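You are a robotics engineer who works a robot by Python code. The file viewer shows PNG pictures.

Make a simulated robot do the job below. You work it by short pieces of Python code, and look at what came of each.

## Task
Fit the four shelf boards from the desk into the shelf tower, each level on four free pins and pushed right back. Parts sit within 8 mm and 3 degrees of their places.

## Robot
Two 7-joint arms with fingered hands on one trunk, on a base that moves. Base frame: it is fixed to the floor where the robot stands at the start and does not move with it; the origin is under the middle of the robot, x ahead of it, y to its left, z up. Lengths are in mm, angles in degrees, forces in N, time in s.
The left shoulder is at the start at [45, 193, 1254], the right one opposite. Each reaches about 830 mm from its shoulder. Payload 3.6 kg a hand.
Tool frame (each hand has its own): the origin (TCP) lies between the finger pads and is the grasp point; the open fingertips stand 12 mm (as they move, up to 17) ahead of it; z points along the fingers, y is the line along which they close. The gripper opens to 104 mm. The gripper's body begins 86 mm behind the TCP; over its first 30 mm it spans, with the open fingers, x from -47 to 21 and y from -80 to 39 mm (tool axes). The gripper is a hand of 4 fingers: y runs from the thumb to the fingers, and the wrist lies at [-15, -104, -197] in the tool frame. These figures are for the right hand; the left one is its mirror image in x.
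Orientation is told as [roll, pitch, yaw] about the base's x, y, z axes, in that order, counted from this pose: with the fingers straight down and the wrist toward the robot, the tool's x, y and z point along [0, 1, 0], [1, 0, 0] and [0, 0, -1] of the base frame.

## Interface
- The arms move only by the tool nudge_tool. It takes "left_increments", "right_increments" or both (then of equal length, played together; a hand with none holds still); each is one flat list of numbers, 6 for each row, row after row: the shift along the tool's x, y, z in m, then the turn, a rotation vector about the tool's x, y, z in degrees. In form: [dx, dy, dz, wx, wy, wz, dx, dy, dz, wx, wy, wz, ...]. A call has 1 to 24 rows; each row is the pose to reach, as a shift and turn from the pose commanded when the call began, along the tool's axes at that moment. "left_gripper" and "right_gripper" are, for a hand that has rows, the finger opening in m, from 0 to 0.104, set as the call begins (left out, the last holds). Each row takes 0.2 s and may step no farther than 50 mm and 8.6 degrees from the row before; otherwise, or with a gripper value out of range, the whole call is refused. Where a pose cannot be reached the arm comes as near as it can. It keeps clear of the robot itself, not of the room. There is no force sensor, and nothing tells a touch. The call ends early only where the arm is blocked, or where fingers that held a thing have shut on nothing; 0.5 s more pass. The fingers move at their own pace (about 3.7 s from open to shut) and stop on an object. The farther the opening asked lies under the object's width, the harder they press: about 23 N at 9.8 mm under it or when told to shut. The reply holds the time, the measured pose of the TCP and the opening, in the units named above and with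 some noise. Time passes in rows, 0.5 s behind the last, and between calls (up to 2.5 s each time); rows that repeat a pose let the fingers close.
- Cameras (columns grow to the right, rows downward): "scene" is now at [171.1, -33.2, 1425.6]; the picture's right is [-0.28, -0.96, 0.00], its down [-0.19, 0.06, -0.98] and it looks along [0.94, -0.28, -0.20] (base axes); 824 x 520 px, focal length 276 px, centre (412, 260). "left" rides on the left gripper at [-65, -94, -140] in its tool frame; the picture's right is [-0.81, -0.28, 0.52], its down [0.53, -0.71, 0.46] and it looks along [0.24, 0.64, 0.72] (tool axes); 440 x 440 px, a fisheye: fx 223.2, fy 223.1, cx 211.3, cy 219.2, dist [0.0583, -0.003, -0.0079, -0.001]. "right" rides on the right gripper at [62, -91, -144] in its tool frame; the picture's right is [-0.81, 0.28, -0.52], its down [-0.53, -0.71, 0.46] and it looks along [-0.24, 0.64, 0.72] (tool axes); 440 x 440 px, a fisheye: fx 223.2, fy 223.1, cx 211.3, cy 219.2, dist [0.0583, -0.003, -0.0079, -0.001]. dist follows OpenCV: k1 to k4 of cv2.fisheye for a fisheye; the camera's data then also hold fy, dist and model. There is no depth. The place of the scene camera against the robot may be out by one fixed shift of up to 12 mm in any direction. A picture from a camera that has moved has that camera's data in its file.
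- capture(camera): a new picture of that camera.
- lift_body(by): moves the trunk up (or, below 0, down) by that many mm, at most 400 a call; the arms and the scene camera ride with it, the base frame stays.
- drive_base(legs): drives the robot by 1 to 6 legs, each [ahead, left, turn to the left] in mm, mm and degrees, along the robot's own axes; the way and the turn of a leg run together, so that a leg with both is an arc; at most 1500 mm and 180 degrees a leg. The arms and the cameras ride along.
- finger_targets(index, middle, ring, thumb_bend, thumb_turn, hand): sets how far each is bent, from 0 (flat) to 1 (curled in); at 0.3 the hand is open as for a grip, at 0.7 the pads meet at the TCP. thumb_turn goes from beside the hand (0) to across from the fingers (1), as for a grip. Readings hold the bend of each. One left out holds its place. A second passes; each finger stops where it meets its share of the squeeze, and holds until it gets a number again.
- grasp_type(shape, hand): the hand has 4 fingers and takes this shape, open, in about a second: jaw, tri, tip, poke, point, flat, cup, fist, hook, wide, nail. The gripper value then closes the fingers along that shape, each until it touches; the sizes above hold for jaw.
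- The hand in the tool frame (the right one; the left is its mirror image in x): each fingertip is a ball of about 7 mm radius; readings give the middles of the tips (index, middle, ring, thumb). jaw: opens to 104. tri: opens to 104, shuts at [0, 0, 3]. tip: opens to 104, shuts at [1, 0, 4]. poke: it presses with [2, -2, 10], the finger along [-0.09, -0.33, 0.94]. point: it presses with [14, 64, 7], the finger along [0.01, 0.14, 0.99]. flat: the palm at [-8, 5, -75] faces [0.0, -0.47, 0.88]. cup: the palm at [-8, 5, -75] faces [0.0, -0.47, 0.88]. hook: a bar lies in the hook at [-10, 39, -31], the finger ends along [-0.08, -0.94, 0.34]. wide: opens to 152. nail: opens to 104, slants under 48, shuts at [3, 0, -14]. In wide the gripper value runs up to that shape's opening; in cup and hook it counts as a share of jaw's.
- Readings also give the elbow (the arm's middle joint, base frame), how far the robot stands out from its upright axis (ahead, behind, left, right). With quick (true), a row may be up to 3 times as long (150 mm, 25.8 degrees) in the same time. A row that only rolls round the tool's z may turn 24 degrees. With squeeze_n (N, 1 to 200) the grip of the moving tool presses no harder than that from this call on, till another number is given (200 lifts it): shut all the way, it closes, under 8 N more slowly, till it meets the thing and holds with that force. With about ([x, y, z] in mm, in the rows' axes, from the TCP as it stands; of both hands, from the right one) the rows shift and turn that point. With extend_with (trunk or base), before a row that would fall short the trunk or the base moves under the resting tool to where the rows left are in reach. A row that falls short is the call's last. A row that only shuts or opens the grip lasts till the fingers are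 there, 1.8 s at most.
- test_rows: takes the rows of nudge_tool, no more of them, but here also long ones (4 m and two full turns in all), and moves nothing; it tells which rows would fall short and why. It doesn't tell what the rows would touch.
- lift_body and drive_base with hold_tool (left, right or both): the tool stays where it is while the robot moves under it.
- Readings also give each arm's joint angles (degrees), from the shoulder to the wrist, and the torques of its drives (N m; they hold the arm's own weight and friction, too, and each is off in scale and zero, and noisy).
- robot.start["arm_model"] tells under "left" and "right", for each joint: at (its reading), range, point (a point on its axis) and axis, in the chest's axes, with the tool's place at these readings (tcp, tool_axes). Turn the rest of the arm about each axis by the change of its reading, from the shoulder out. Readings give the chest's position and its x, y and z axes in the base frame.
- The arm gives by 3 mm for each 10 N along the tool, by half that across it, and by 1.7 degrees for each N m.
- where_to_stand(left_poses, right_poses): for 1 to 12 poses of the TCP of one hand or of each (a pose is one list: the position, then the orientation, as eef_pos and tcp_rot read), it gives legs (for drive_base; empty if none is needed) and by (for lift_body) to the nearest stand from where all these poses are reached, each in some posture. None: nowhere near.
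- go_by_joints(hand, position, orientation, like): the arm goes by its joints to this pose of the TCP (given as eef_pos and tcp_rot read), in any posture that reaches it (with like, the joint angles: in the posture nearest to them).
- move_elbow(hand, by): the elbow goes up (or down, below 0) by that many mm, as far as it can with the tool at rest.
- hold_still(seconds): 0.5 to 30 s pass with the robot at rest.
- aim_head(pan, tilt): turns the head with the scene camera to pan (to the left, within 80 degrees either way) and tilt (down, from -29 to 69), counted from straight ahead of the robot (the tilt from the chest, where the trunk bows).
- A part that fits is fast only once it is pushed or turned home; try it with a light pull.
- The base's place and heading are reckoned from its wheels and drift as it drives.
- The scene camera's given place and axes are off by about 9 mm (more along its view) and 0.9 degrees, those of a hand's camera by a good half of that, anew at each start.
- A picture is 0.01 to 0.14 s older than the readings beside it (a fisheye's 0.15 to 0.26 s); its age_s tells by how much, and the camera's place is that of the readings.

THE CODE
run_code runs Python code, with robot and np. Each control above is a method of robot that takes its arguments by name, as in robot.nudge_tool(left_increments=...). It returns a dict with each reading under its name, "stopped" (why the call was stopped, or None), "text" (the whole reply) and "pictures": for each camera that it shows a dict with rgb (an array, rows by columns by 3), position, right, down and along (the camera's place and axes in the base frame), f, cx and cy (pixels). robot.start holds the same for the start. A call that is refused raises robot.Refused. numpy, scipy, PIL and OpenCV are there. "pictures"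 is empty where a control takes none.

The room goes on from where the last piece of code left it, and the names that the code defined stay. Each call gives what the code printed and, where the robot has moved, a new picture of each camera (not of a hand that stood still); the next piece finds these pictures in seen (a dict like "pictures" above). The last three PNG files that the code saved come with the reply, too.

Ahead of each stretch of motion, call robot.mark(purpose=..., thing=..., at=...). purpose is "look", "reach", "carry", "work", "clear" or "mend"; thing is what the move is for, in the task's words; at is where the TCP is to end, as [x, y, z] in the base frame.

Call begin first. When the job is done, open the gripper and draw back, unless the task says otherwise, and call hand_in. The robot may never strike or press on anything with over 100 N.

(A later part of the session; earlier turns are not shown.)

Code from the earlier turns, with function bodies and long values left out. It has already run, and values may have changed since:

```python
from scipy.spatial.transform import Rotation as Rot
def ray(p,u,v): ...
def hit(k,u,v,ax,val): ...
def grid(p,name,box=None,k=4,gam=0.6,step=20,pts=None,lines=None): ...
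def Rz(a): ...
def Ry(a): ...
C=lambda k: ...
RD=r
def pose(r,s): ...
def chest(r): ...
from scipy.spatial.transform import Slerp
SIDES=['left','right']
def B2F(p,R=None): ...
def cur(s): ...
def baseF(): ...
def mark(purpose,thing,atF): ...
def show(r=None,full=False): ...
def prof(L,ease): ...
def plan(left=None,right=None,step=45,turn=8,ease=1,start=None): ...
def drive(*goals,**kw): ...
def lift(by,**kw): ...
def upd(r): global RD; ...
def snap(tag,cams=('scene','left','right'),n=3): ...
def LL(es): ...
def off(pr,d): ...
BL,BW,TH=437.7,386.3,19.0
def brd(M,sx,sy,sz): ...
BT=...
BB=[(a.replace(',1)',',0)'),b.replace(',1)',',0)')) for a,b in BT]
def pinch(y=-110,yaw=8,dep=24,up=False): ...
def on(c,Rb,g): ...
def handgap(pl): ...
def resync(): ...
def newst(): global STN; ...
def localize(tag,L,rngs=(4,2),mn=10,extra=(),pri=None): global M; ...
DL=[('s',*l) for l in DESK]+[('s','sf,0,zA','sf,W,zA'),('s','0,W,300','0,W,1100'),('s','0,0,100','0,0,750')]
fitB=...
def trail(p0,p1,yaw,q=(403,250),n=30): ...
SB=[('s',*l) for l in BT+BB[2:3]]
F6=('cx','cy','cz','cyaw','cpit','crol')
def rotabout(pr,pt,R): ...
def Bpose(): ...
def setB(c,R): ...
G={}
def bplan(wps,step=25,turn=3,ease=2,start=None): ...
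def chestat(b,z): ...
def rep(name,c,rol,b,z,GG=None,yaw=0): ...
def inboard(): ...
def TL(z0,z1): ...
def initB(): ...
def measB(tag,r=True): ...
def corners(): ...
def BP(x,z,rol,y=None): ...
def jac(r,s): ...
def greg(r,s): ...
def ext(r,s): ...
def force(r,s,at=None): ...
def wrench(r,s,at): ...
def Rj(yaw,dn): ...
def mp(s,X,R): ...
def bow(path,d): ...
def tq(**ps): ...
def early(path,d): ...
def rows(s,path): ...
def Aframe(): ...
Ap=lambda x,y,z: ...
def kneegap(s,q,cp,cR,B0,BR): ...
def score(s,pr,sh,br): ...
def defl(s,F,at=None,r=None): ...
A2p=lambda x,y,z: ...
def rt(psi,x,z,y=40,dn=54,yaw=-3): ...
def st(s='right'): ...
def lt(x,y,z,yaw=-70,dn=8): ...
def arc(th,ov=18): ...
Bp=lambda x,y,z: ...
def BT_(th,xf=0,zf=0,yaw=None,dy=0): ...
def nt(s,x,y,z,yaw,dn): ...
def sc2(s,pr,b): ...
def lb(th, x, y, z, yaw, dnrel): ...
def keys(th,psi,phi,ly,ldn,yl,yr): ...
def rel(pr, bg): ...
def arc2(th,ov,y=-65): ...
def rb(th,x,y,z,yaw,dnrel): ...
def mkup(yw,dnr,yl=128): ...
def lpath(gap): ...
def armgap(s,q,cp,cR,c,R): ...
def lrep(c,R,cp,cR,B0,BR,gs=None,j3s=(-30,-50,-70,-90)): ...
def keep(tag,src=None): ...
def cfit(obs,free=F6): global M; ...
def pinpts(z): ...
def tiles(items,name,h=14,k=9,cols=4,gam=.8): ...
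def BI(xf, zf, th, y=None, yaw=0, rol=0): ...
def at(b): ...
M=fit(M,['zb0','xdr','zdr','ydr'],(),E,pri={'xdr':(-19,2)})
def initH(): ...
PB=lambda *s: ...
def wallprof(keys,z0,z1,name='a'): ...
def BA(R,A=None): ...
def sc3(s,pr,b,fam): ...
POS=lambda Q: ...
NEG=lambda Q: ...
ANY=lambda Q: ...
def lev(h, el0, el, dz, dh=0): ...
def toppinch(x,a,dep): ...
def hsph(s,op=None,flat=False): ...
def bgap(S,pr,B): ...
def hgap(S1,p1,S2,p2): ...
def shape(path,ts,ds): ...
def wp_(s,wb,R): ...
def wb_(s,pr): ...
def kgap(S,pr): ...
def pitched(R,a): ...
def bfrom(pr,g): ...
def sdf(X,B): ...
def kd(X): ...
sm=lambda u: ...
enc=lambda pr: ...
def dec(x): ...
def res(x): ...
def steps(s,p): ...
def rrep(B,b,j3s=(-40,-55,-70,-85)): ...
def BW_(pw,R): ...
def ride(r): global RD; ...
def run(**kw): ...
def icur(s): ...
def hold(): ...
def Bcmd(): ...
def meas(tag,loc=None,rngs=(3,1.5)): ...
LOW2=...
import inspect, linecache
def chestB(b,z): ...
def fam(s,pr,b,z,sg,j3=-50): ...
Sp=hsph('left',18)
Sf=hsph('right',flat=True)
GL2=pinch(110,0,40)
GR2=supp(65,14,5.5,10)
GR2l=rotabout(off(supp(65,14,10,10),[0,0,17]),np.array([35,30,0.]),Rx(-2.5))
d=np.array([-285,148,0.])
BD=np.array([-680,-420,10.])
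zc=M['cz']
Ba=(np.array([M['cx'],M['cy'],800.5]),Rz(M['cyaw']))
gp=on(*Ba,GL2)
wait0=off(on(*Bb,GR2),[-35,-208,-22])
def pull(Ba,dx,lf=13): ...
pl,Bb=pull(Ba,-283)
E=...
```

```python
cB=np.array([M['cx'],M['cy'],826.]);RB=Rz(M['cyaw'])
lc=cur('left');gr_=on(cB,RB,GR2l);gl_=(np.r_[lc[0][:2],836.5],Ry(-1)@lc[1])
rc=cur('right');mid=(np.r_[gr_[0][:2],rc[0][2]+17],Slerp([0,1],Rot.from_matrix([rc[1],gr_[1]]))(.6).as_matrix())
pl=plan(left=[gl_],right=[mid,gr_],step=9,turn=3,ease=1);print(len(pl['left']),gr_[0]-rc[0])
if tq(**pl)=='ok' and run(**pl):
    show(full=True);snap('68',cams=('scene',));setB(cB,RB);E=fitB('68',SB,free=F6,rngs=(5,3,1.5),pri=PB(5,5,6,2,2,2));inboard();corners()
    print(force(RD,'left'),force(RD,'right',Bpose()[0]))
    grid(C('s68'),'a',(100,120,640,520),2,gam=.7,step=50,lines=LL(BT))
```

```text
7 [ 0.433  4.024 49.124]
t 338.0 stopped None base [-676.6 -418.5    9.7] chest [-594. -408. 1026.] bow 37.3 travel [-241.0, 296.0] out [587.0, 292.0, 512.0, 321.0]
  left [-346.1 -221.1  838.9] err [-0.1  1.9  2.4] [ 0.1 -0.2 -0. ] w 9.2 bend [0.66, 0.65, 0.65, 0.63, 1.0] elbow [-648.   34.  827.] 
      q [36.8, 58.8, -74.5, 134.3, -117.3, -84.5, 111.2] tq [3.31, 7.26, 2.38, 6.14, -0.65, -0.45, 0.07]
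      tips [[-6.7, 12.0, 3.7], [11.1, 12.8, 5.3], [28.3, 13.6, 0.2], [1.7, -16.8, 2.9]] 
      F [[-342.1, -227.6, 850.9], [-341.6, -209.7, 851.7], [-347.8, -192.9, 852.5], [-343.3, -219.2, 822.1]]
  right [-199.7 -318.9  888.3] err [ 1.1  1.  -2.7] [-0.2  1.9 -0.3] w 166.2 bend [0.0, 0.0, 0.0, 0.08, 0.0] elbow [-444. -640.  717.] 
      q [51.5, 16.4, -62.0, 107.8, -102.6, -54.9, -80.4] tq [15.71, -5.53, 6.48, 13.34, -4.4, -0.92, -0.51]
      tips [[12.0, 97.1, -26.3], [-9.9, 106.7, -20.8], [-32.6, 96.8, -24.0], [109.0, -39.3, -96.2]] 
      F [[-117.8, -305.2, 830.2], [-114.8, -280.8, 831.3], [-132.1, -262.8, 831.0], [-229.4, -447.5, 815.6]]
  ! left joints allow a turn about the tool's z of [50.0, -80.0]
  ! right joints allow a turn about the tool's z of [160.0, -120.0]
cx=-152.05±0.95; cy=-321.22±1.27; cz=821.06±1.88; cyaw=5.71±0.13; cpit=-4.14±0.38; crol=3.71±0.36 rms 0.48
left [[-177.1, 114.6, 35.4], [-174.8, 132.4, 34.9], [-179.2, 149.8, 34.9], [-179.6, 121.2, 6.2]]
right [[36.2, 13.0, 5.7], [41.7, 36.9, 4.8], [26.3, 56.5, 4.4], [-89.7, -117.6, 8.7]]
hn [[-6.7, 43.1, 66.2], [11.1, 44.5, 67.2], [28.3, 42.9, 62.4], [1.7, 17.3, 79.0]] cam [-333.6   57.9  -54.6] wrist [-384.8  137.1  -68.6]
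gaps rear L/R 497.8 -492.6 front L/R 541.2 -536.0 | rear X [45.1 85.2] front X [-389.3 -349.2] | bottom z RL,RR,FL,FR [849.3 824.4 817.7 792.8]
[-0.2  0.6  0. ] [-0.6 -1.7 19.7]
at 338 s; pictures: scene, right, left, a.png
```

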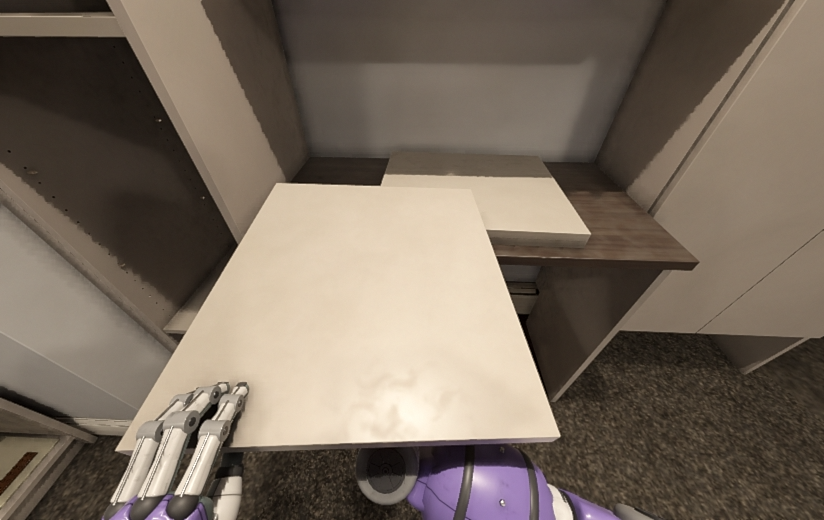

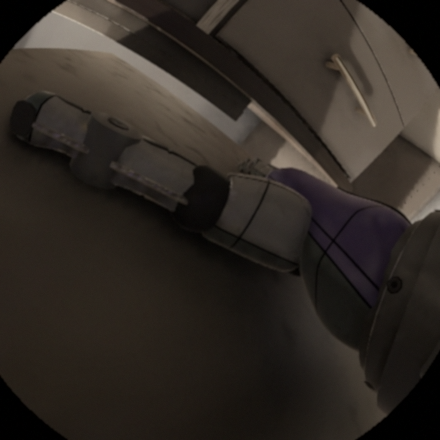

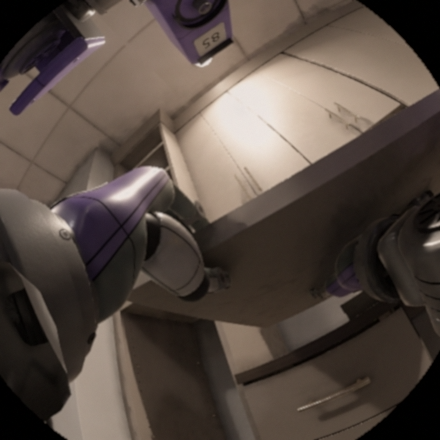

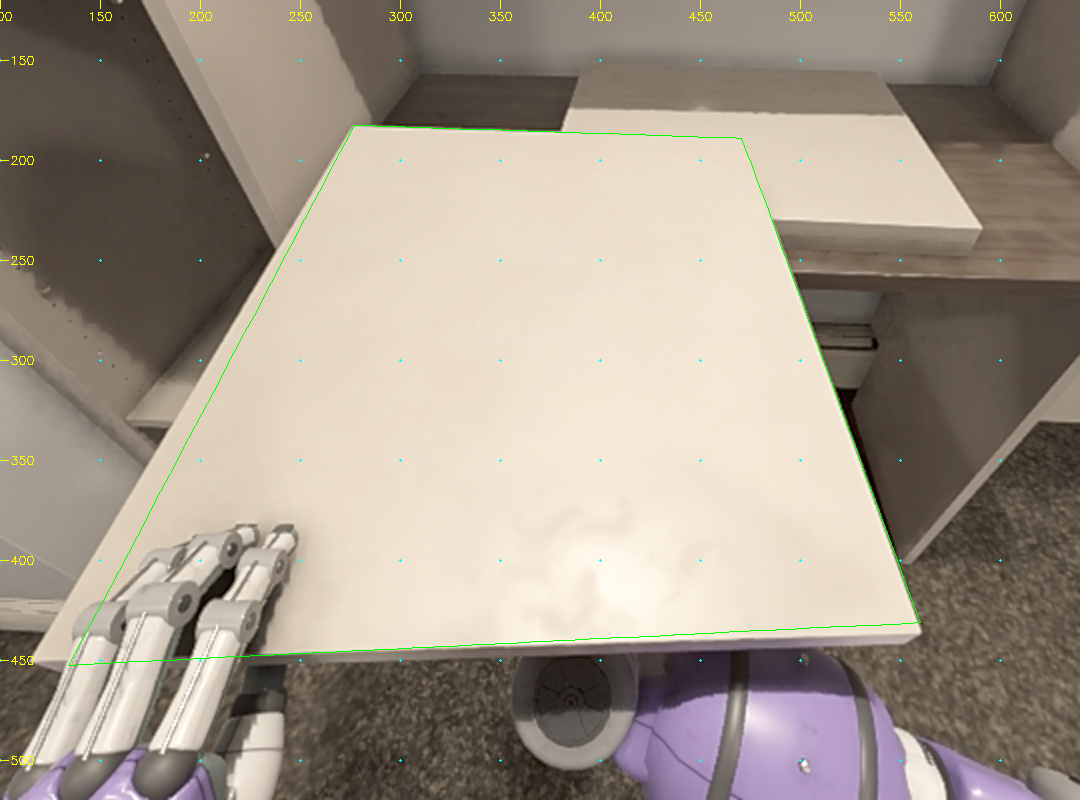

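```python
cfit([('s68',(1,1,1),(275.7,182.3)),('s68',(1,-1,1),(470.5,189)),('s68',(-1,-1,1),(560,435.5)),('s68',(-1,1,1),(116.5,450))])
E=fitB('68',SB,free=F6,rngs=(2,1.5),pri=PB(5,5,6,2,2,2));inboard();corners()
c,R=Bpose();pr_=B2F(*pose(RD,'right'));g=(R.T@(pr_[0]-c),R.T@pr_[1]);print(g[0]-GR2[0],np.degrees(Rot.from_matrix(g[1]@GR2[1].T).as_rotvec()))
print(armgap('right',np.array(RD['right_joint angles']),*B2F(*chest(RD)),c,R))
```

```text
cx=-156.16±0.36; cy=-317.34±0.61; cz=826.98±0.67; cyaw=4.89±0.13; cpit=-2.89±0.17; crol=3.32±0.37 rms 0.25
cx=-157.29±0.29; cy=-317.45±0.63; cz=828.47±0.45; cyaw=4.87±0.11; cpit=-2.71±0.13; crol=3.33±0.32 rms 0.14
left [[-175.2, 106.9, 24.6], [-173.2, 124.6, 24.3], [-177.9, 142.0, 24.3], [-177.1, 113.6, -4.6]]
right [[40.4, 8.9, -0.7], [45.6, 32.9, -1.2], [29.8, 52.3, -2.0], [-83.4, -123.7, -1.7]]
hn [[-6.7, 43.1, 66.2], [11.1, 44.5, 67.2], [28.3, 42.9, 62.4], [1.7, 17.3, 79.0]] cam [-328.5   48.4  -69.6] wrist [-380.7  126.8  -84.2]
gaps rear L/R 496.8 -492.2 front L/R 533.9 -529.3 | rear X [43.6 77.4] front X [-392.  -358.2] | bottom z RL,RR,FL,FR [850.  827.6 829.3 806.9]
[1.25  5.582 8.138] [-4.724  0.241  0.442]
25
at 338 s; pictures: none, as the robot has not moved
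```

```python
hold();G['left']=(G['left'][0],pinch(110,-1,40)[1])
for b in ([-500,134,10],[-500,150,12],[-500,110,10]):
    B=BI(442,632,0,194);print(b,fam('left',on(*B,G['left']),b,880,-1,-65),fam('right',on(*BI(421,632,5,194),GR2),b,880,-1,-60))
print([hit(C('s65'),*uv,0,45) for uv in((329.3,152),(534,153))],[hit(C('s64'),*uv,0,45) for uv in((311,210.5),(577,212))],hit(C('s64'),516,118.3,0,392.6))
b=baseF();pl=bplan([(np.array([b[0]+530,b[1]+70,832.]),Rz(2))],step=12,turn=1.5,ease=1);print(len(pl['left']))
if tq(**pl)=='ok' and run(**pl):
    show();E=meas('69',rngs=(4,2,1.5));grid(C('s69'),'a',(100,120,640,520),2,gam=.7,step=50,lines=LL(BT))
```

```text
[-500, 134, 10] ((-98, -21), [61, 37, -64, 106, -108, -66, 125]) ((-99, -18), [74, 20, -60, 89, -87, -56, -68])
[-500, 150, 12] ((-99, -25), [61, 32, -65, 104, -110, -64, 124]) ((-99, -11), [74, 26, -60, 93, -85, -58, -67])
[-500, 110, 10] ((-95, -1), [61, 41, -64, 106, -107, -67, 128]) ((-97, -23), [75, 16, -59, 86, -89, -55, -69])
[array([ 45. , 383. , 624.6]), array([ 45. ,   4. , 624.5])] [array([ 45. , 381.5, 621.6]), array([ 45. ,   0.8, 622.5])] [392.6   2.  622.7]
4
t 339.9 stopped None base [-676.6 -418.5    9.7] chest [-594. -408. 1026.] bow 37.3 travel [-241.0, 296.0] out [593.0, 292.0, 503.0, 343.0]
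  left [-331.  -241.8  844.3] err [-1.1  2.1  2.2] [-0.  -0.1 -0.1] w 9.2 bend [0.65, 0.65, 0.66, 0.63, 1.0] elbow [-641.   27.  817.] 
      q [39.1, 55.8, -74.0, 134.4, -115.6, -79.7, 110.7] tq [3.73, 7.15, 2.89, 5.86, -0.46, 0.01, 0.05]
  right [-187.2 -343.6  896. ] err [ 0.2  1.3 -0.4] [-0.2  1.5  0.1] w 165.7 bend [0.0, 0.0, 0.01, 0.08, 0.0] elbow [-453. -658.  722.] 
      q [49.4, 19.8, -57.8, 113.7, -96.4, -51.6, -87.9] tq [15.86, -4.75, 5.82, 14.41, -4.74, 0.12, -0.61]
  ! left joints allow a turn about the tool's z of [50.0, -90.0]
  ! right joints allow a turn about the tool's z of [190.0, -140.0]
cx=-146.72±0.35; cy=-347.50±0.66; cz=837.43±0.42; cyaw=2.43±0.13; cpit=-1.67±0.12; crol=-0.32±0.31 rms 0.19
left [[-175.5, 106.5, 24.6], [-173.4, 124.2, 25.4], [-178.2, 141.4, 25.8], [-177.1, 112.3, -3.1]]
right [[39.5, 7.6, -4.1], [44.3, 32.4, -3.1], [30.5, 52.6, -3.9], [-84.0, -124.1, -5.7]]
hn [[-6.7, 43.1, 66.2], [11.1, 44.5, 67.2], [28.2, 42.3, 62.6], [-1.0, 18.1, 78.4]] cam [-327.5   54.5  -75.5] wrist [-379.1  134.   -86.1]
gaps rear L/R 535.1 -531.2 front L/R 553.7 -549.8 | rear X [63.7 80. ] front X [-373.4 -357.1] | bottom z RL,RR,FL,FR [842.7 844.9 830.  832.1]
at 340 s; pictures: scene, right, left, a.png
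```

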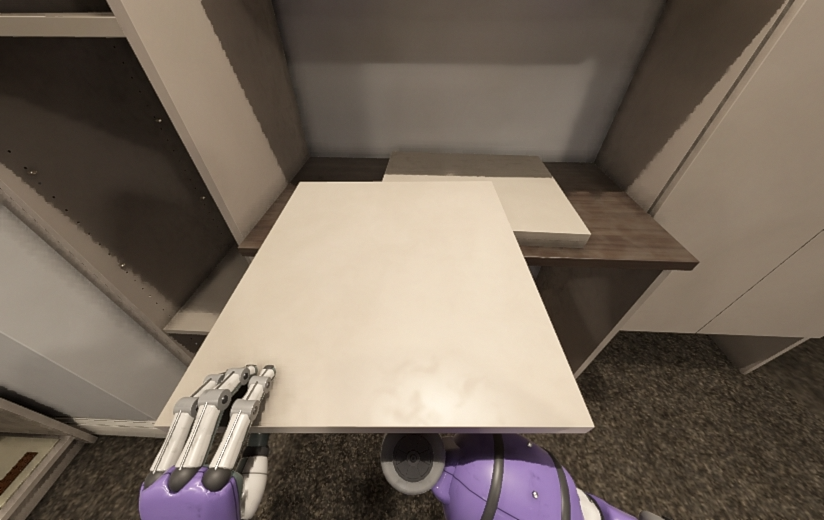

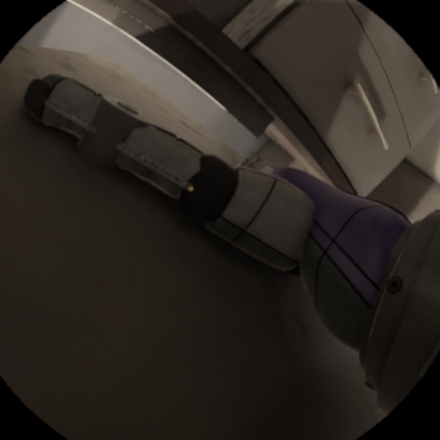

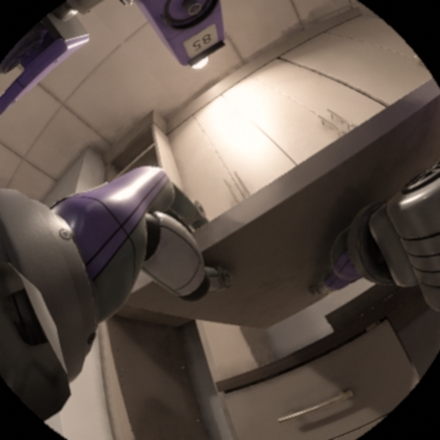

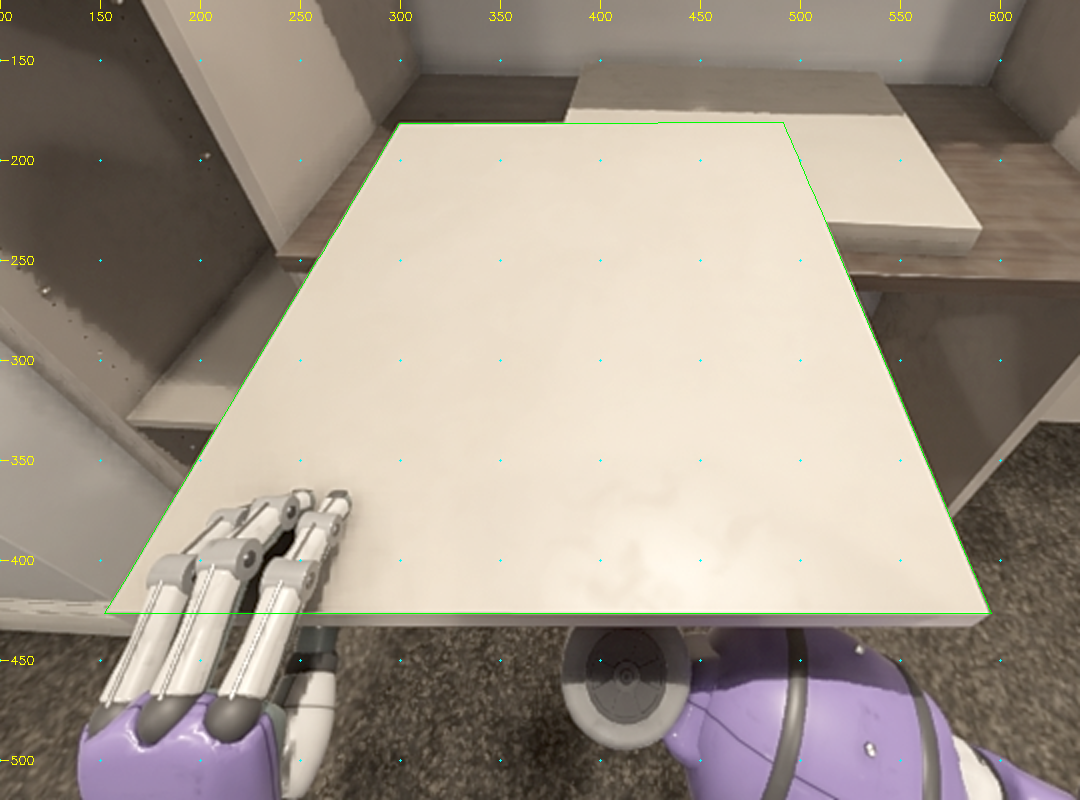

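```python
hold()
b=baseF()
if drive([-802,-335,b[2]],[-802,118,b[2]]):
    show()
    if lift(-160):
        show();E=meas('70',loc=LOW2+[('s','0,-t,780','0,-t,950')],rngs=(4,2,1.5));hold()
        grid(C('s70'),'a',(150,0,700,520),2,gam=.7,step=50,lines=LL(BT)+LL([l[1:] for l in LOW2]),pts=pinpts(M['z2']))
```

```text
t 345.7 stopped None base [-806.   118.4    9.9] chest [-724.  131. 1026.] bow 37.3 travel [-241.0, 296.0] out [593.0, 292.0, 503.0, 342.0]
  left [-461.2  297.6  844.1] err [0. 0. 0.] [0. 0. 0.] w 9.5 bend [0.66, 0.65, 0.66, 0.63, 1.0] elbow [-766.  569.  815.] 
      q [39.2, 56.0, -74.0, 134.5, -115.5, -79.5, 110.7] tq [3.86, 6.74, 2.83, 6.47, -0.6, -0.06, 0.06]
  right [-316.6  195.4  895.5] err [0. 0. 0.] [0. 0. 0.] w 166.1 bend [0.0, 0.0, 0.01, 0.06, 0.0] elbow [-585. -121.  721.] 
      q [49.3, 19.6, -57.7, 113.7, -96.2, -51.7, -88.2] tq [15.39, -4.57, 5.81, 13.95, -4.62, 0.1, -0.72]
t 348.2 stopped None base [-806.   118.6    9.9] chest [-675.  141.  855.] bow 46.1 travel [-81.0, 456.0] out [592.0, 297.0, 502.0, 300.0]
  left [-460.1  298.6  686.1] err [0. 0. 0.] [0. 0. 0.] w 9.5 bend [0.65, 0.65, 0.66, 0.63, 1.0] elbow [-800.  555.  647.] 
      q [23.6, 53.9, -57.4, 139.7, -127.9, -72.4, 113.5] tq [0.32, 6.69, 1.46, 6.33, -0.74, -0.19, 0.08]
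  right [-316.9  196.   736.7] err [0. 0. 0.] [0. 0. 0.] w 166.4 bend [0.0, 0.0, 0.01, 0.06, 0.0] elbow [-647.  -82.  530.] 
      q [38.1, 10.1, -45.2, 122.9, -108.3, -35.1, -90.4] tq [10.85, -5.84, 0.31, 15.4, -3.75, 0.18, -0.73]
yaw17=-8.60±0.08; ox17=425.09±0.77; oy17=-99.86±0.44 rms 0.4
s70 0,W,520 | 0,W,850 14 -0.69 0.06
s70 xdr,-120,zdr | xdr,-400,zdr 22 -0.63 0.16
cx=-277.96±0.24; cy=194.80±0.68; cz=675.67±0.35; cyaw=1.85±0.11; cpit=-0.27±0.11; crol=-0.41±0.28 rms 0.13
left [[-173.8, 106.1, 24.1], [-172.1, 123.6, 25.0], [-176.9, 139.1, 25.6], [-175.0, 111.8, -3.8]]
right [[39.9, 7.7, -3.2], [44.6, 32.6, -2.0], [30.7, 52.7, -2.6], [-83.6, -123.7, -4.9]]
hn [[-6.4, 43.3, 66.3], [11.1, 44.5, 67.2], [26.5, 42.6, 62.4], [-1.0, 18.1, 78.4]] cam [-323.2   53.6  -80. ] wrist [-375.1  132.8  -91.4]
gaps rear L/R -5.1 8.8 front L/R 9.0 -5.3 | rear X [-65.5 -53. ] front X [-502.9 -490.5] | bottom z RL,RR,FL,FR [675.3 678.1 673.3 676. ]
at 348 s; pictures: scene, right, left, a.png
```

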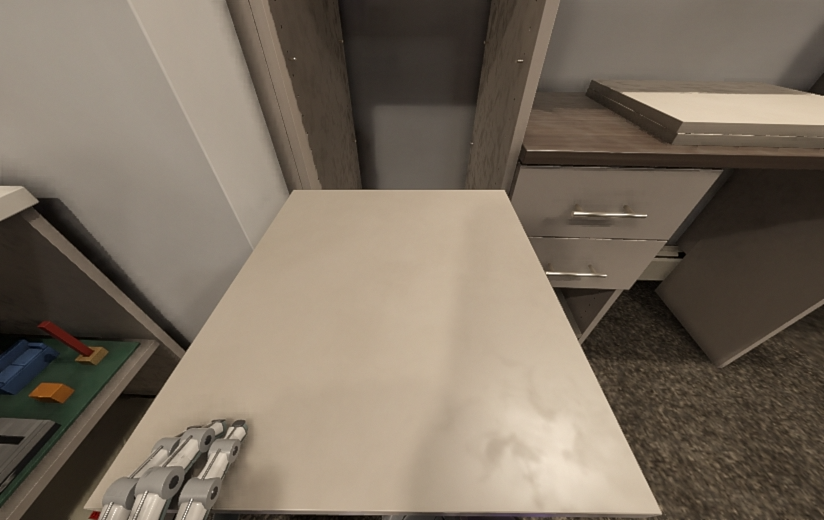

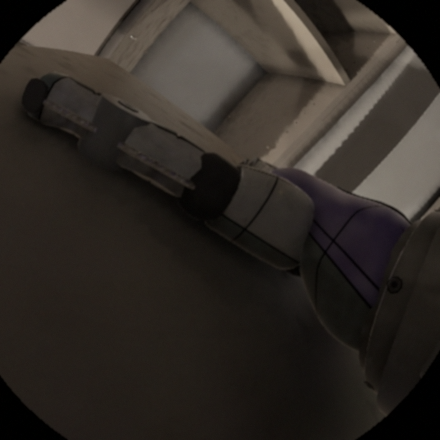

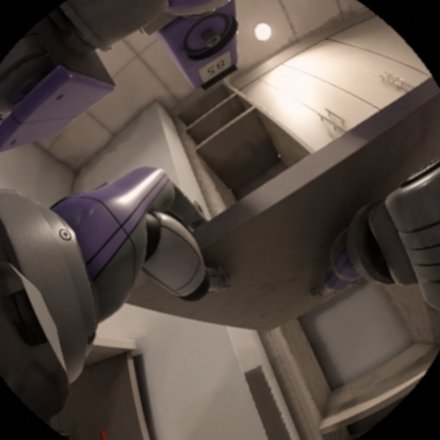

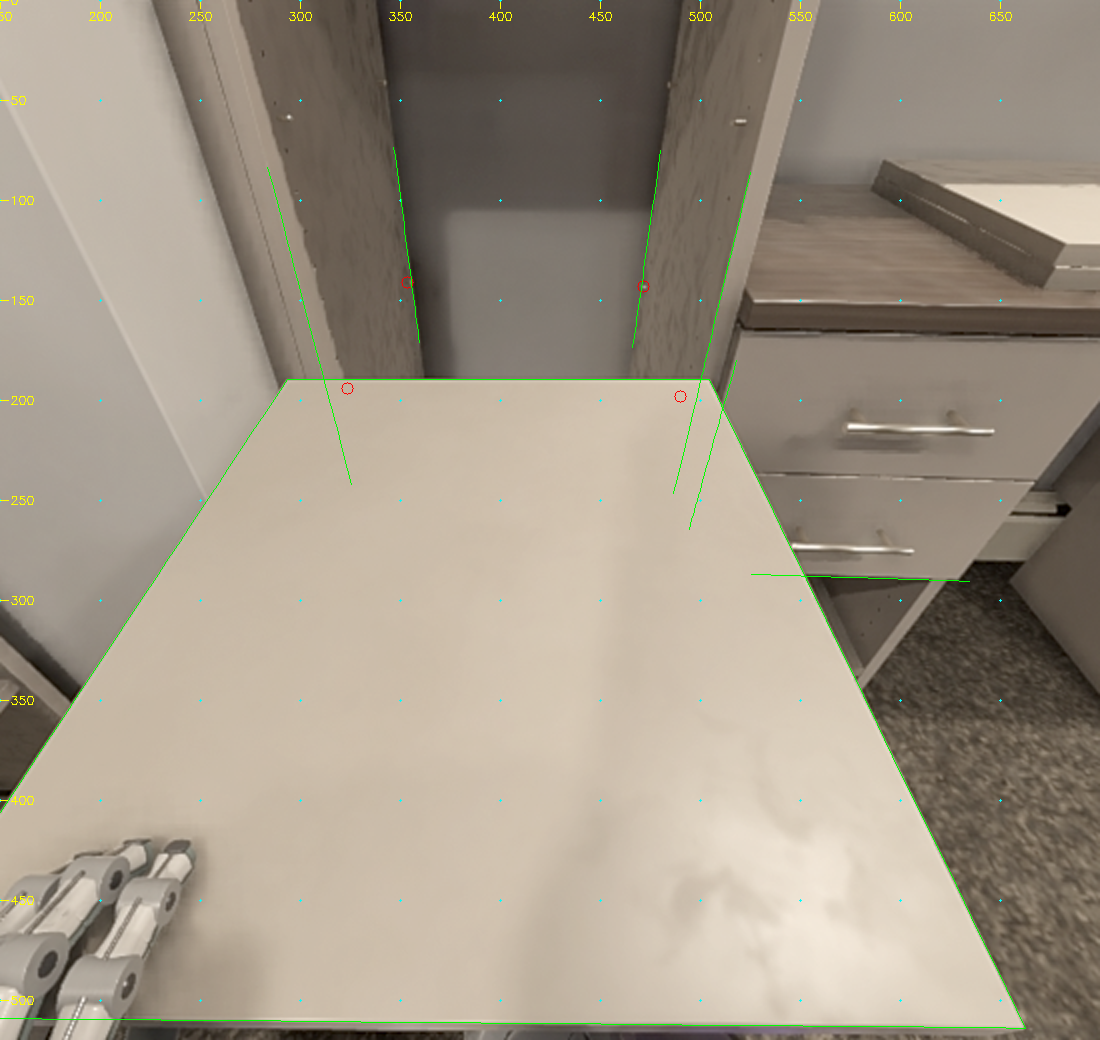

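```python
wallprof(['s70'],690,900,'a');tiles([('s70',X) for X in np.r_[pinpts(M['z3']),pinpts(M['z2'])[2:]]],'b')
print(armgap('right',np.array(RD['right_joint angles']),*B2F(*chest(RD)),*Bpose()))
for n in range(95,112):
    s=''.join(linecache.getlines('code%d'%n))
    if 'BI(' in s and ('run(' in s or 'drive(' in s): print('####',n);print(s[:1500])
```

```text
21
at 348 s; pictures: a.png, b.png
```

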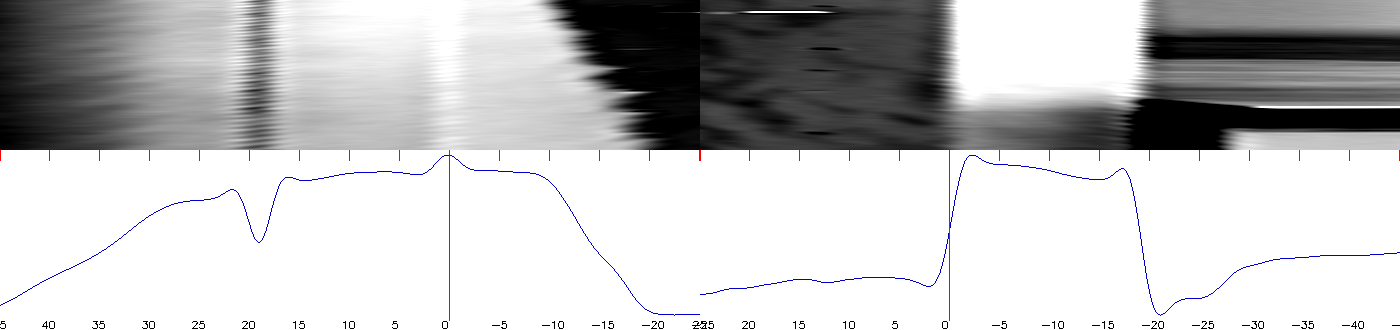

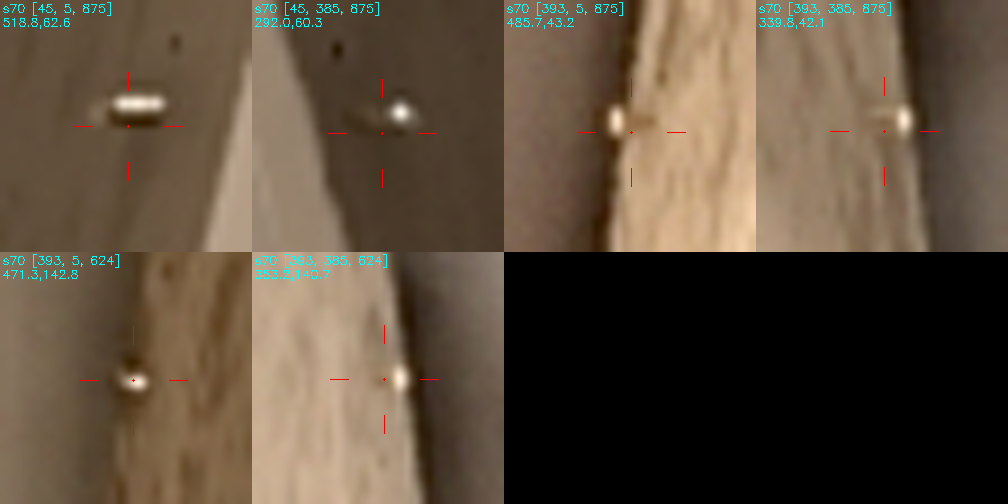

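```python
zi=674
pl=bplan([BI(-24,zi,0,y=202,yaw=2.5),BI(-5,zi,0,y=201.5,yaw=3),BI(-2,zi,0,y=193,yaw=3)],step=10,turn=1,ease=1);print(len(pl['left']))
F0=[force(RD,s) for s in SIDES]
if tq(**pl)=='ok' and run(**pl):
    show();E=meas('71',loc=LOW2[:4]+[('s','0,-t,780','0,-t,950')]+LOW2[4:]);print([force(RD,s)-f for s,f in zip(SIDES,F0)])
    tiles([('s71',brd(M,1,sy,1)) for sy in(1,-1)],'a',h=24,k=10,cols=2)
```

```text
8
t 350.3 stopped None base [-805.5  122.6    9.8] chest [-674.  145.  855.] bow 46.1 travel [-81.0, 456.0] out [647.0, 297.0, 467.0, 316.0]
  left [-404.6  282.   683.4] err [-1.9 -0.7 -0.4] [-0.1 -0.3 -0.2] w 9.6 bend [0.65, 0.65, 0.66, 0.63, 1.0] elbow [-769.  529.  601.] 
      q [31.9, 44.2, -55.0, 135.9, -120.8, -63.5, 109.9] tq [1.96, 4.89, 2.11, 6.55, -0.64, -0.26, 0.09]
  right [-258.   182.9  735.3] err [ 0.6 -0.2 -0.3] [-0.1  0.2  0.2] w 166.6 bend [0.0, 0.0, 0.01, 0.05, 0.0] elbow [-594.  -94.  532.] 
      q [46.6, 13.7, -40.8, 117.6, -103.2, -33.4, -84.4] tq [14.98, -3.72, 3.12, 15.71, -3.55, -0.67, -0.58]
  ! left joints allow a turn about the tool's z of [40.0, -100.0]
  ! right joints allow a turn about the tool's z of [200.0, -150.0]
yaw18=-8.59±0.08; ox18=424.98±0.81; oy18=-100.03±0.45 rms 0.42
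s71 0,W,520 | 0,W,850 10 -0.72 0.05
s71 xdr,-120,zdr | xdr,-400,zdr 19 -0.62 0.15
cx=-218.56±0.33; cy=181.06±0.70; cz=675.74±0.36; cyaw=3.42±0.13; cpit=-1.44±0.11; crol=-0.14±0.30 rms 0.13
left [[-175.3, 105.5, 24.4], [-173.3, 122.9, 25.2], [-178.0, 138.5, 26.0], [-177.0, 111.2, -3.4]]
right [[39.9, 6.9, -4.1], [44.7, 31.7, -2.9], [31.0, 51.9, -3.4], [-84.5, -123.7, -5.9]]
hn [[-6.4, 43.3, 66.3], [11.1, 44.5, 67.2], [26.5, 42.6, 62.4], [-1.0, 18.1, 78.4]] cam [-327.4   54.5  -76.5] wrist [-378.7  134.3  -86.8]
gaps rear L/R 3.0 1.3 front L/R 29.1 -24.8 | rear X [-11.7  11.3] front X [-448.5 -425.4] | bottom z RL,RR,FL,FR [680.7 681.7 669.8 670.7]
[array([0.5, 0.4, 0.2]), array([ 0.5, -1.4,  0. ])]
at 350 s; pictures: scene, right, left, a.png
```

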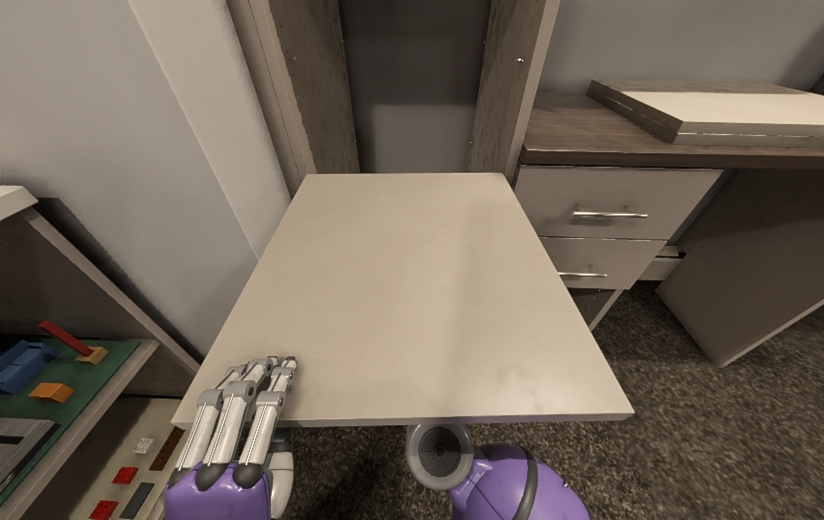

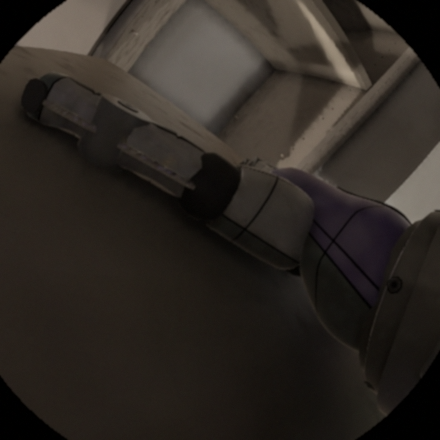

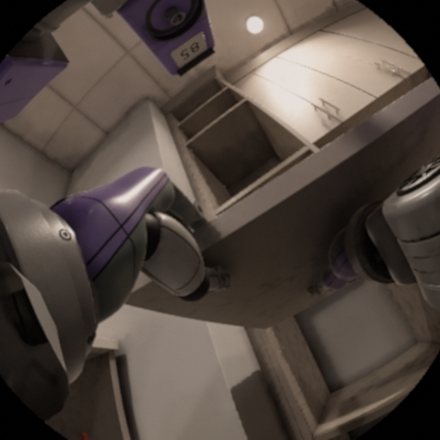

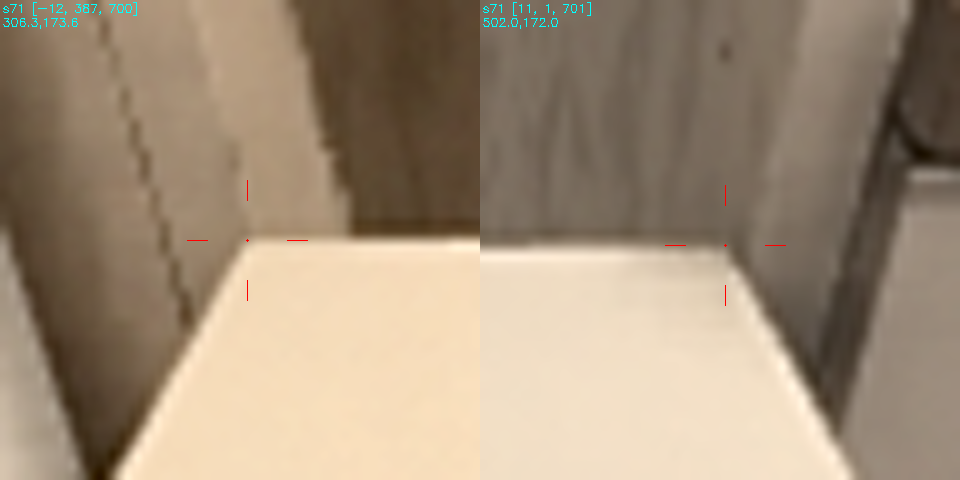

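```python
def brows(Bs): return {s:[on(c,R,G[s]) for c,R in Bs] for s in SIDES}
pl=brows([BI(x,zi,0,y=y,yaw=w) for x,y,w in((-2,190,2.9),(-1,189.5,2.3),(3,190,1.5),(10,191.5,.7),(18,193,.1),(24,194,-.2))])
if tq(**pl)=='ok' and run(**pl):
    show();E=meas('72');print([force(RD,s)-f for s,f in zip(SIDES,F0)])
    tiles([('s72',brd(M,1,sy,1)) for sy in(1,-1)],'a',h=24,k=10,cols=2)
```

```text
t 352.0 stopped None base [-805.3  122.9    9.8] chest [-674.  145.  854.] bow 46.1 travel [-81.0, 456.0] out [675.0, 297.0, 486.0, 303.0]
  left [-372.6  305.6  684.4] err [-1.6 -0.4  0.6] [-0.2 -0.2  0.1] w 9.5 bend [0.65, 0.65, 0.66, 0.63, 1.0] elbow [-749.  548.  615.] 
      q [36.3, 48.5, -50.6, 134.2, -114.8, -61.3, 116.3] tq [4.34, 6.67, 2.88, 5.94, -0.39, -0.28, 0.07]
  right [-233.5  197.8  734.8] err [-0.7 -0.7 -0.8] [ 0.1 -0.1 -0. ] w 167.0 bend [0.0, 0.0, 0.0, 0.04, 0.0] elbow [-562.  -76.  534.] 
      q [53.5, 11.8, -44.0, 111.2, -100.4, -39.3, -86.8] tq [16.71, -5.74, 3.66, 15.59, -3.91, -0.14, -0.63]
  ! left joints allow a turn about the tool's z of [60.0, -90.0]
  ! right joints allow a turn about the tool's z of [180.0, -140.0]
cx=-192.76±0.40; cy=193.51±0.67; cz=676.52±0.41; cyaw=0.00±0.14; cpit=-1.78±0.12; crol=0.12±0.29 rms 0.15
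left [[-175.3, 105.6, 25.1], [-173.5, 123.1, 25.9], [-178.5, 140.6, 26.1], [-177.3, 111.2, -2.7]]
right [[38.6, 6.9, -5.1], [43.5, 31.7, -3.9], [28.8, 52.1, -4.2], [-87.5, -123.8, -6.3]]
hn [[-6.4, 43.3, 66.3], [11.1, 44.5, 67.2], [28.5, 41.9, 62.5], [-1.0, 18.1, 78.4]] cam [-327.8   52.8  -74.2] wrist [-379.9  132.   -84.4]
gaps rear L/R 3.3 0.3 front L/R 3.3 0.3 | rear X [26. 26.] front X [-411.5 -411.5] | bottom z RL,RR,FL,FR [683.7 682.9 670.1 669.3]
[array([ 2.1,  0.6, -0.3]), array([2.5, 0.8, 1.1])]
at 352 s; pictures: scene, right, left, a.png
```

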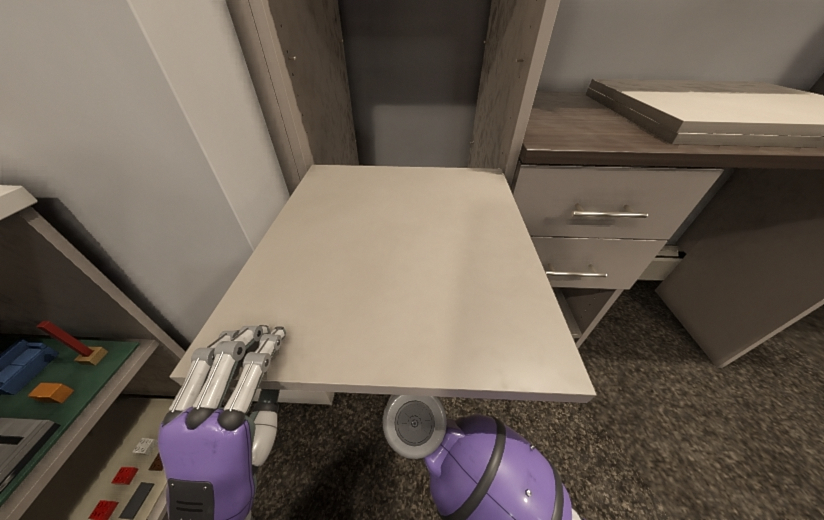

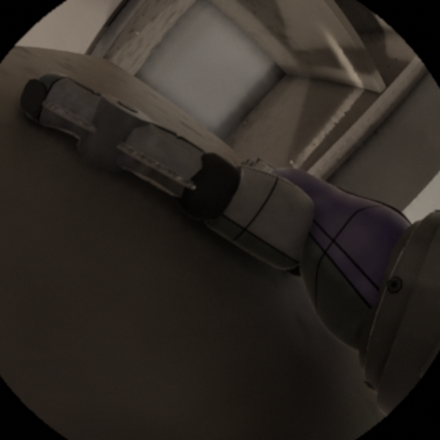

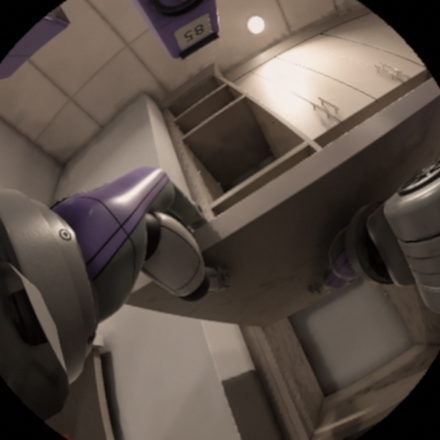

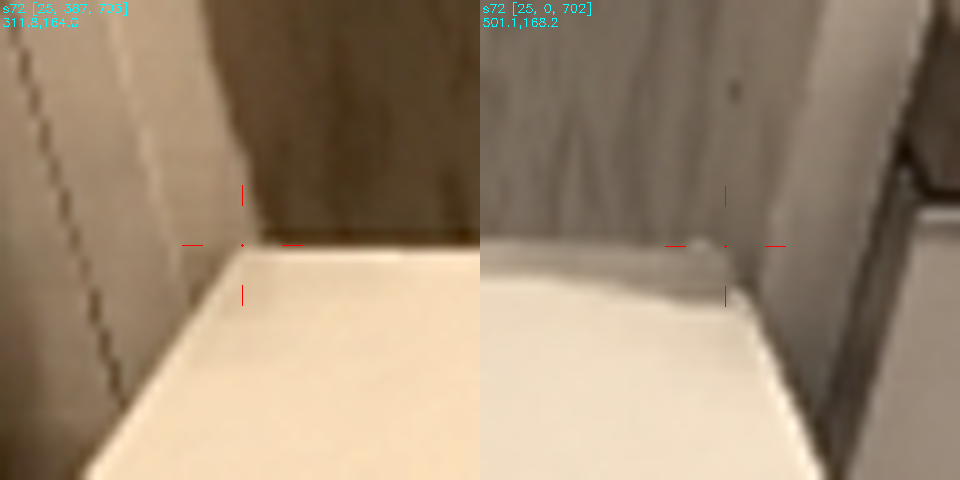

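```python
pl=bplan([BI(122,zi-6,0.5,y=195,yaw=-.2)],step=20,ease=1)
if tq(**pl)=='ok' and run(**pl):
    E=meas('73');print([force(RD,s)-f for s,f in zip(SIDES,F0)])
    xf=M['cx']+BL/2
    if abs(xf-123)<5 and abs(M['cyaw'])<.6:
        b=baseF();drive([b[0]+150,b[1]+(195-M['cy'])*.5,b[2]]);show()
        UP2=[('s','0,0,720','0,0,950'),('s','0,W,720','0,W,950'),('s','D,0,640','D,0,900'),('s','D,W,640','D,W,900'),('s','0,-t,780','0,-t,950'),('s','xd,-30,zd','xd,-600,zd')]
        E=meas('74',loc=UP2);print([force(RD,s)-f for s,f in zip(SIDES,F0)]);print(baseF(),Bcmd()[0])
```

```text
cx=-92.60±0.68; cy=194.72±0.59; cz=677.18±0.47; cyaw=0.21±0.18; cpit=-2.58±0.12; crol=-0.38±0.25 rms 0.28
left [[-174.9, 106.8, 25.8], [-173.3, 123.9, 25.8], [-178.2, 141.4, 26.3], [-177.7, 112.4, -2.9]]
right [[40.2, 9.2, -4.8], [45.0, 34.3, -4.4], [29.9, 53.1, -4.2], [-85.9, -123.1, -6.6]]
hn [[-6.0, 44.3, 66.0], [11.1, 44.5, 67.2], [28.5, 41.9, 62.5], [-1.0, 18.1, 78.4]] cam [-329.7   55.8  -72.5] wrist [-381.5  135.4  -80.8]
gaps rear L/R 1.2 2.4 front L/R 2.8 0.8 | rear X [125.4 126.7] front X [-311.9 -310.6] | bottom z RL,RR,FL,FR [685.8 688.3 666.  668.6]
[array([0.7, 2.5, 0.3]), array([ 2.7, -1.3,  0.6])]
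t 356.5 stopped None base [-651.   118.6   10. ] chest [-520.  144.  854.] bow 46.2 travel [-81.0, 456.0] out [774.0, 297.0, 448.0, 303.0]
  left [-119.8  305.5  681.3] err [0. 0. 0.] [0. 0. 0.] w 9.4 bend [0.65, 0.65, 0.67, 0.63, 1.0] elbow [-535.  517.  586.] 
      q [50.4, 39.0, -47.1, 121.7, -106.7, -51.7, 118.6] tq [7.1, 5.87, 4.71, 6.67, -0.4, -0.59, -0.04]
  right [ 21.6 197.1 734.9] err [0. 0. 0.] [0. 0. 0.] w 167.5 bend [0.0, 0.0, 0.01, 0.03, 0.0] elbow [-336.  -62.  560.] 
      q [67.7, 11.0, -41.1, 93.3, -101.4, -36.8, -73.8] tq [23.33, -3.56, 6.65, 14.45, -3.56, -1.79, -0.61]
yaw19=-8.75±0.07; ox19=423.45±0.46; oy19=-100.37±0.35 rms 0.17
cx=60.54±0.67; cy=194.68±0.63; cz=676.64±0.47; cyaw=0.38±0.17; cpit=-2.54±0.12; crol=-0.17±0.28 rms 0.29
left [[-174.8, 105.8, 24.6], [-172.4, 122.9, 25.6], [-177.3, 138.6, 25.8], [-176.8, 111.3, -3.0]]
right [[42.4, 7.0, -4.4], [47.3, 32.1, -4.0], [32.2, 51.0, -3.8], [-84.0, -125.0, -6.1]]
hn [[-6.1, 42.9, 66.0], [11.1, 44.5, 67.2], [26.6, 41.9, 62.7], [-1.0, 18.1, 78.4]] cam [-328.6   54.   -72.5] wrist [-380.5  133.5  -81.3]
gaps rear L/R 0.7 3.0 front L/R 3.5 0.1 | rear X [277.9 280.4] front X [-159.3 -156.8] | bottom z RL,RR,FL,FR [685.8 686.9 666.4 667.5]
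[array([0.9, 1.8, 0.3]), array([ 2.5, -1.1,  1.2])]
[-649.844  117.323   10.146] [ 57.373 194.921 670.087]
at 357 s; pictures: scene, right, left
```

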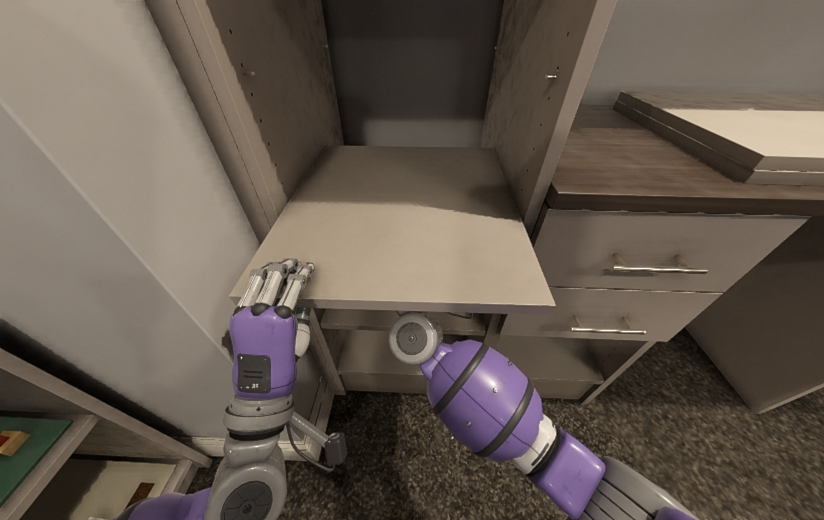

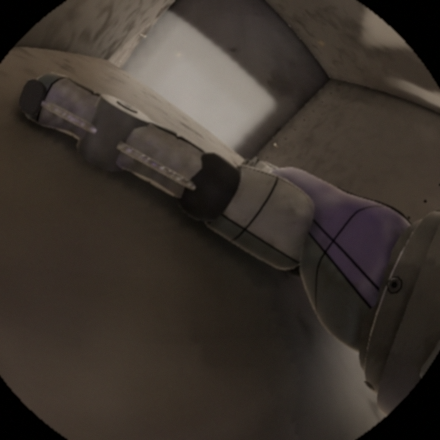

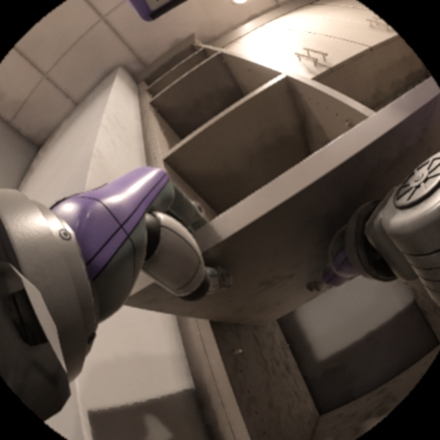

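```python
from numpy.linalg import norm
def az(k,uv): o,d_=ray(C(k),*uv);return o[:2],d_[:2]/norm(d_[:2])
A_=[az('s70',(188,130)),az('s74',(120,115)),az('s65',(212,160))]
wc=np.linalg.lstsq(np.array([[d_[1],-d_[0]] for o,d_ in A_]),np.array([o[0]*d_[1]-o[1]*d_[0] for o,d_ in A_]),rcond=None)[0];print(wc)
grid(C('s74'),'a',(0,0,500,520),2,gam=.7,step=50,lines=[(np.array([-165,445,0.]),np.array([-165,445,1000.]))])
b=baseF()
if drive([b[0]+141,b[1]+1,b[2]-.2]):
    show();E=meas('75',loc=UP2);print([force(RD,s)-f for s,f in zip(SIDES,F0)]);print(baseF(),Bcmd()[0])
```

```text
[140.284 693.622]
t 358.1 stopped None base [-507.   126.4    9.8] chest [-376.  142.  854.] bow 46.2 travel [-81.0, 456.0] out [775.0, 297.0, 448.0, 304.0]
  left [ 23.7 305.6 683.3] err [0. 0. 0.] [0. 0. 0.] w 9.3 bend [0.65, 0.65, 0.66, 0.63, 1.0] elbow [-392.  520.  587.] 
      q [50.5, 39.1, -46.9, 122.0, -106.5, -51.5, 118.4] tq [7.25, 4.86, 4.18, 6.46, -0.66, -0.28, 0.14]
  right [163.8 198.4 735.1] err [0. 0. 0.] [0. 0. 0.] w 167.8 bend [0.0, 0.0, 0.01, 0.03, 0.0] elbow [-191.  -65.  559.] 
      q [67.9, 11.1, -41.4, 93.0, -101.8, -37.1, -73.0] tq [22.53, -3.17, 7.56, 14.81, -3.4, -1.71, -0.73]
yaw20=-8.75±0.09; ox20=423.57±0.41; oy20=-99.68±0.46 rms 0.08
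cx=199.52±0.92; cy=190.37±0.89; cz=675.55±0.59; cyaw=1.08±0.23; cpit=-0.89±0.29; crol=1.53±0.41 rms 0.29
left [[-170.2, 112.0, 19.2], [-167.6, 129.1, 19.8], [-172.3, 144.8, 19.5], [-171.2, 116.8, -8.5]]
right [[45.2, 10.9, -2.0], [50.3, 35.9, -2.2], [35.4, 55.6, -2.8], [-82.5, -119.9, -4.0]]
hn [[-6.1, 42.9, 66.0], [11.1, 44.5, 67.2], [26.6, 41.9, 62.7], [-1.0, 18.1, 78.4]] cam [-321.7   59.6  -81.1] wrist [-372.2  139.5  -93.5]
gaps rear L/R 2.4 0.9 front L/R 10.7 -7.3 | rear X [414.6 422. ] front X [-23.  -15.5] | bottom z RL,RR,FL,FR [684.1 673.8 677.3 667. ]
[array([ 0.5, -0.4,  0.9]), array([ 4.3, -0.5,  1.4])]
[-506.975  125.622    9.849] [200.041 193.866 672.034]
at 358 s; pictures: scene, right, left, a.png
```

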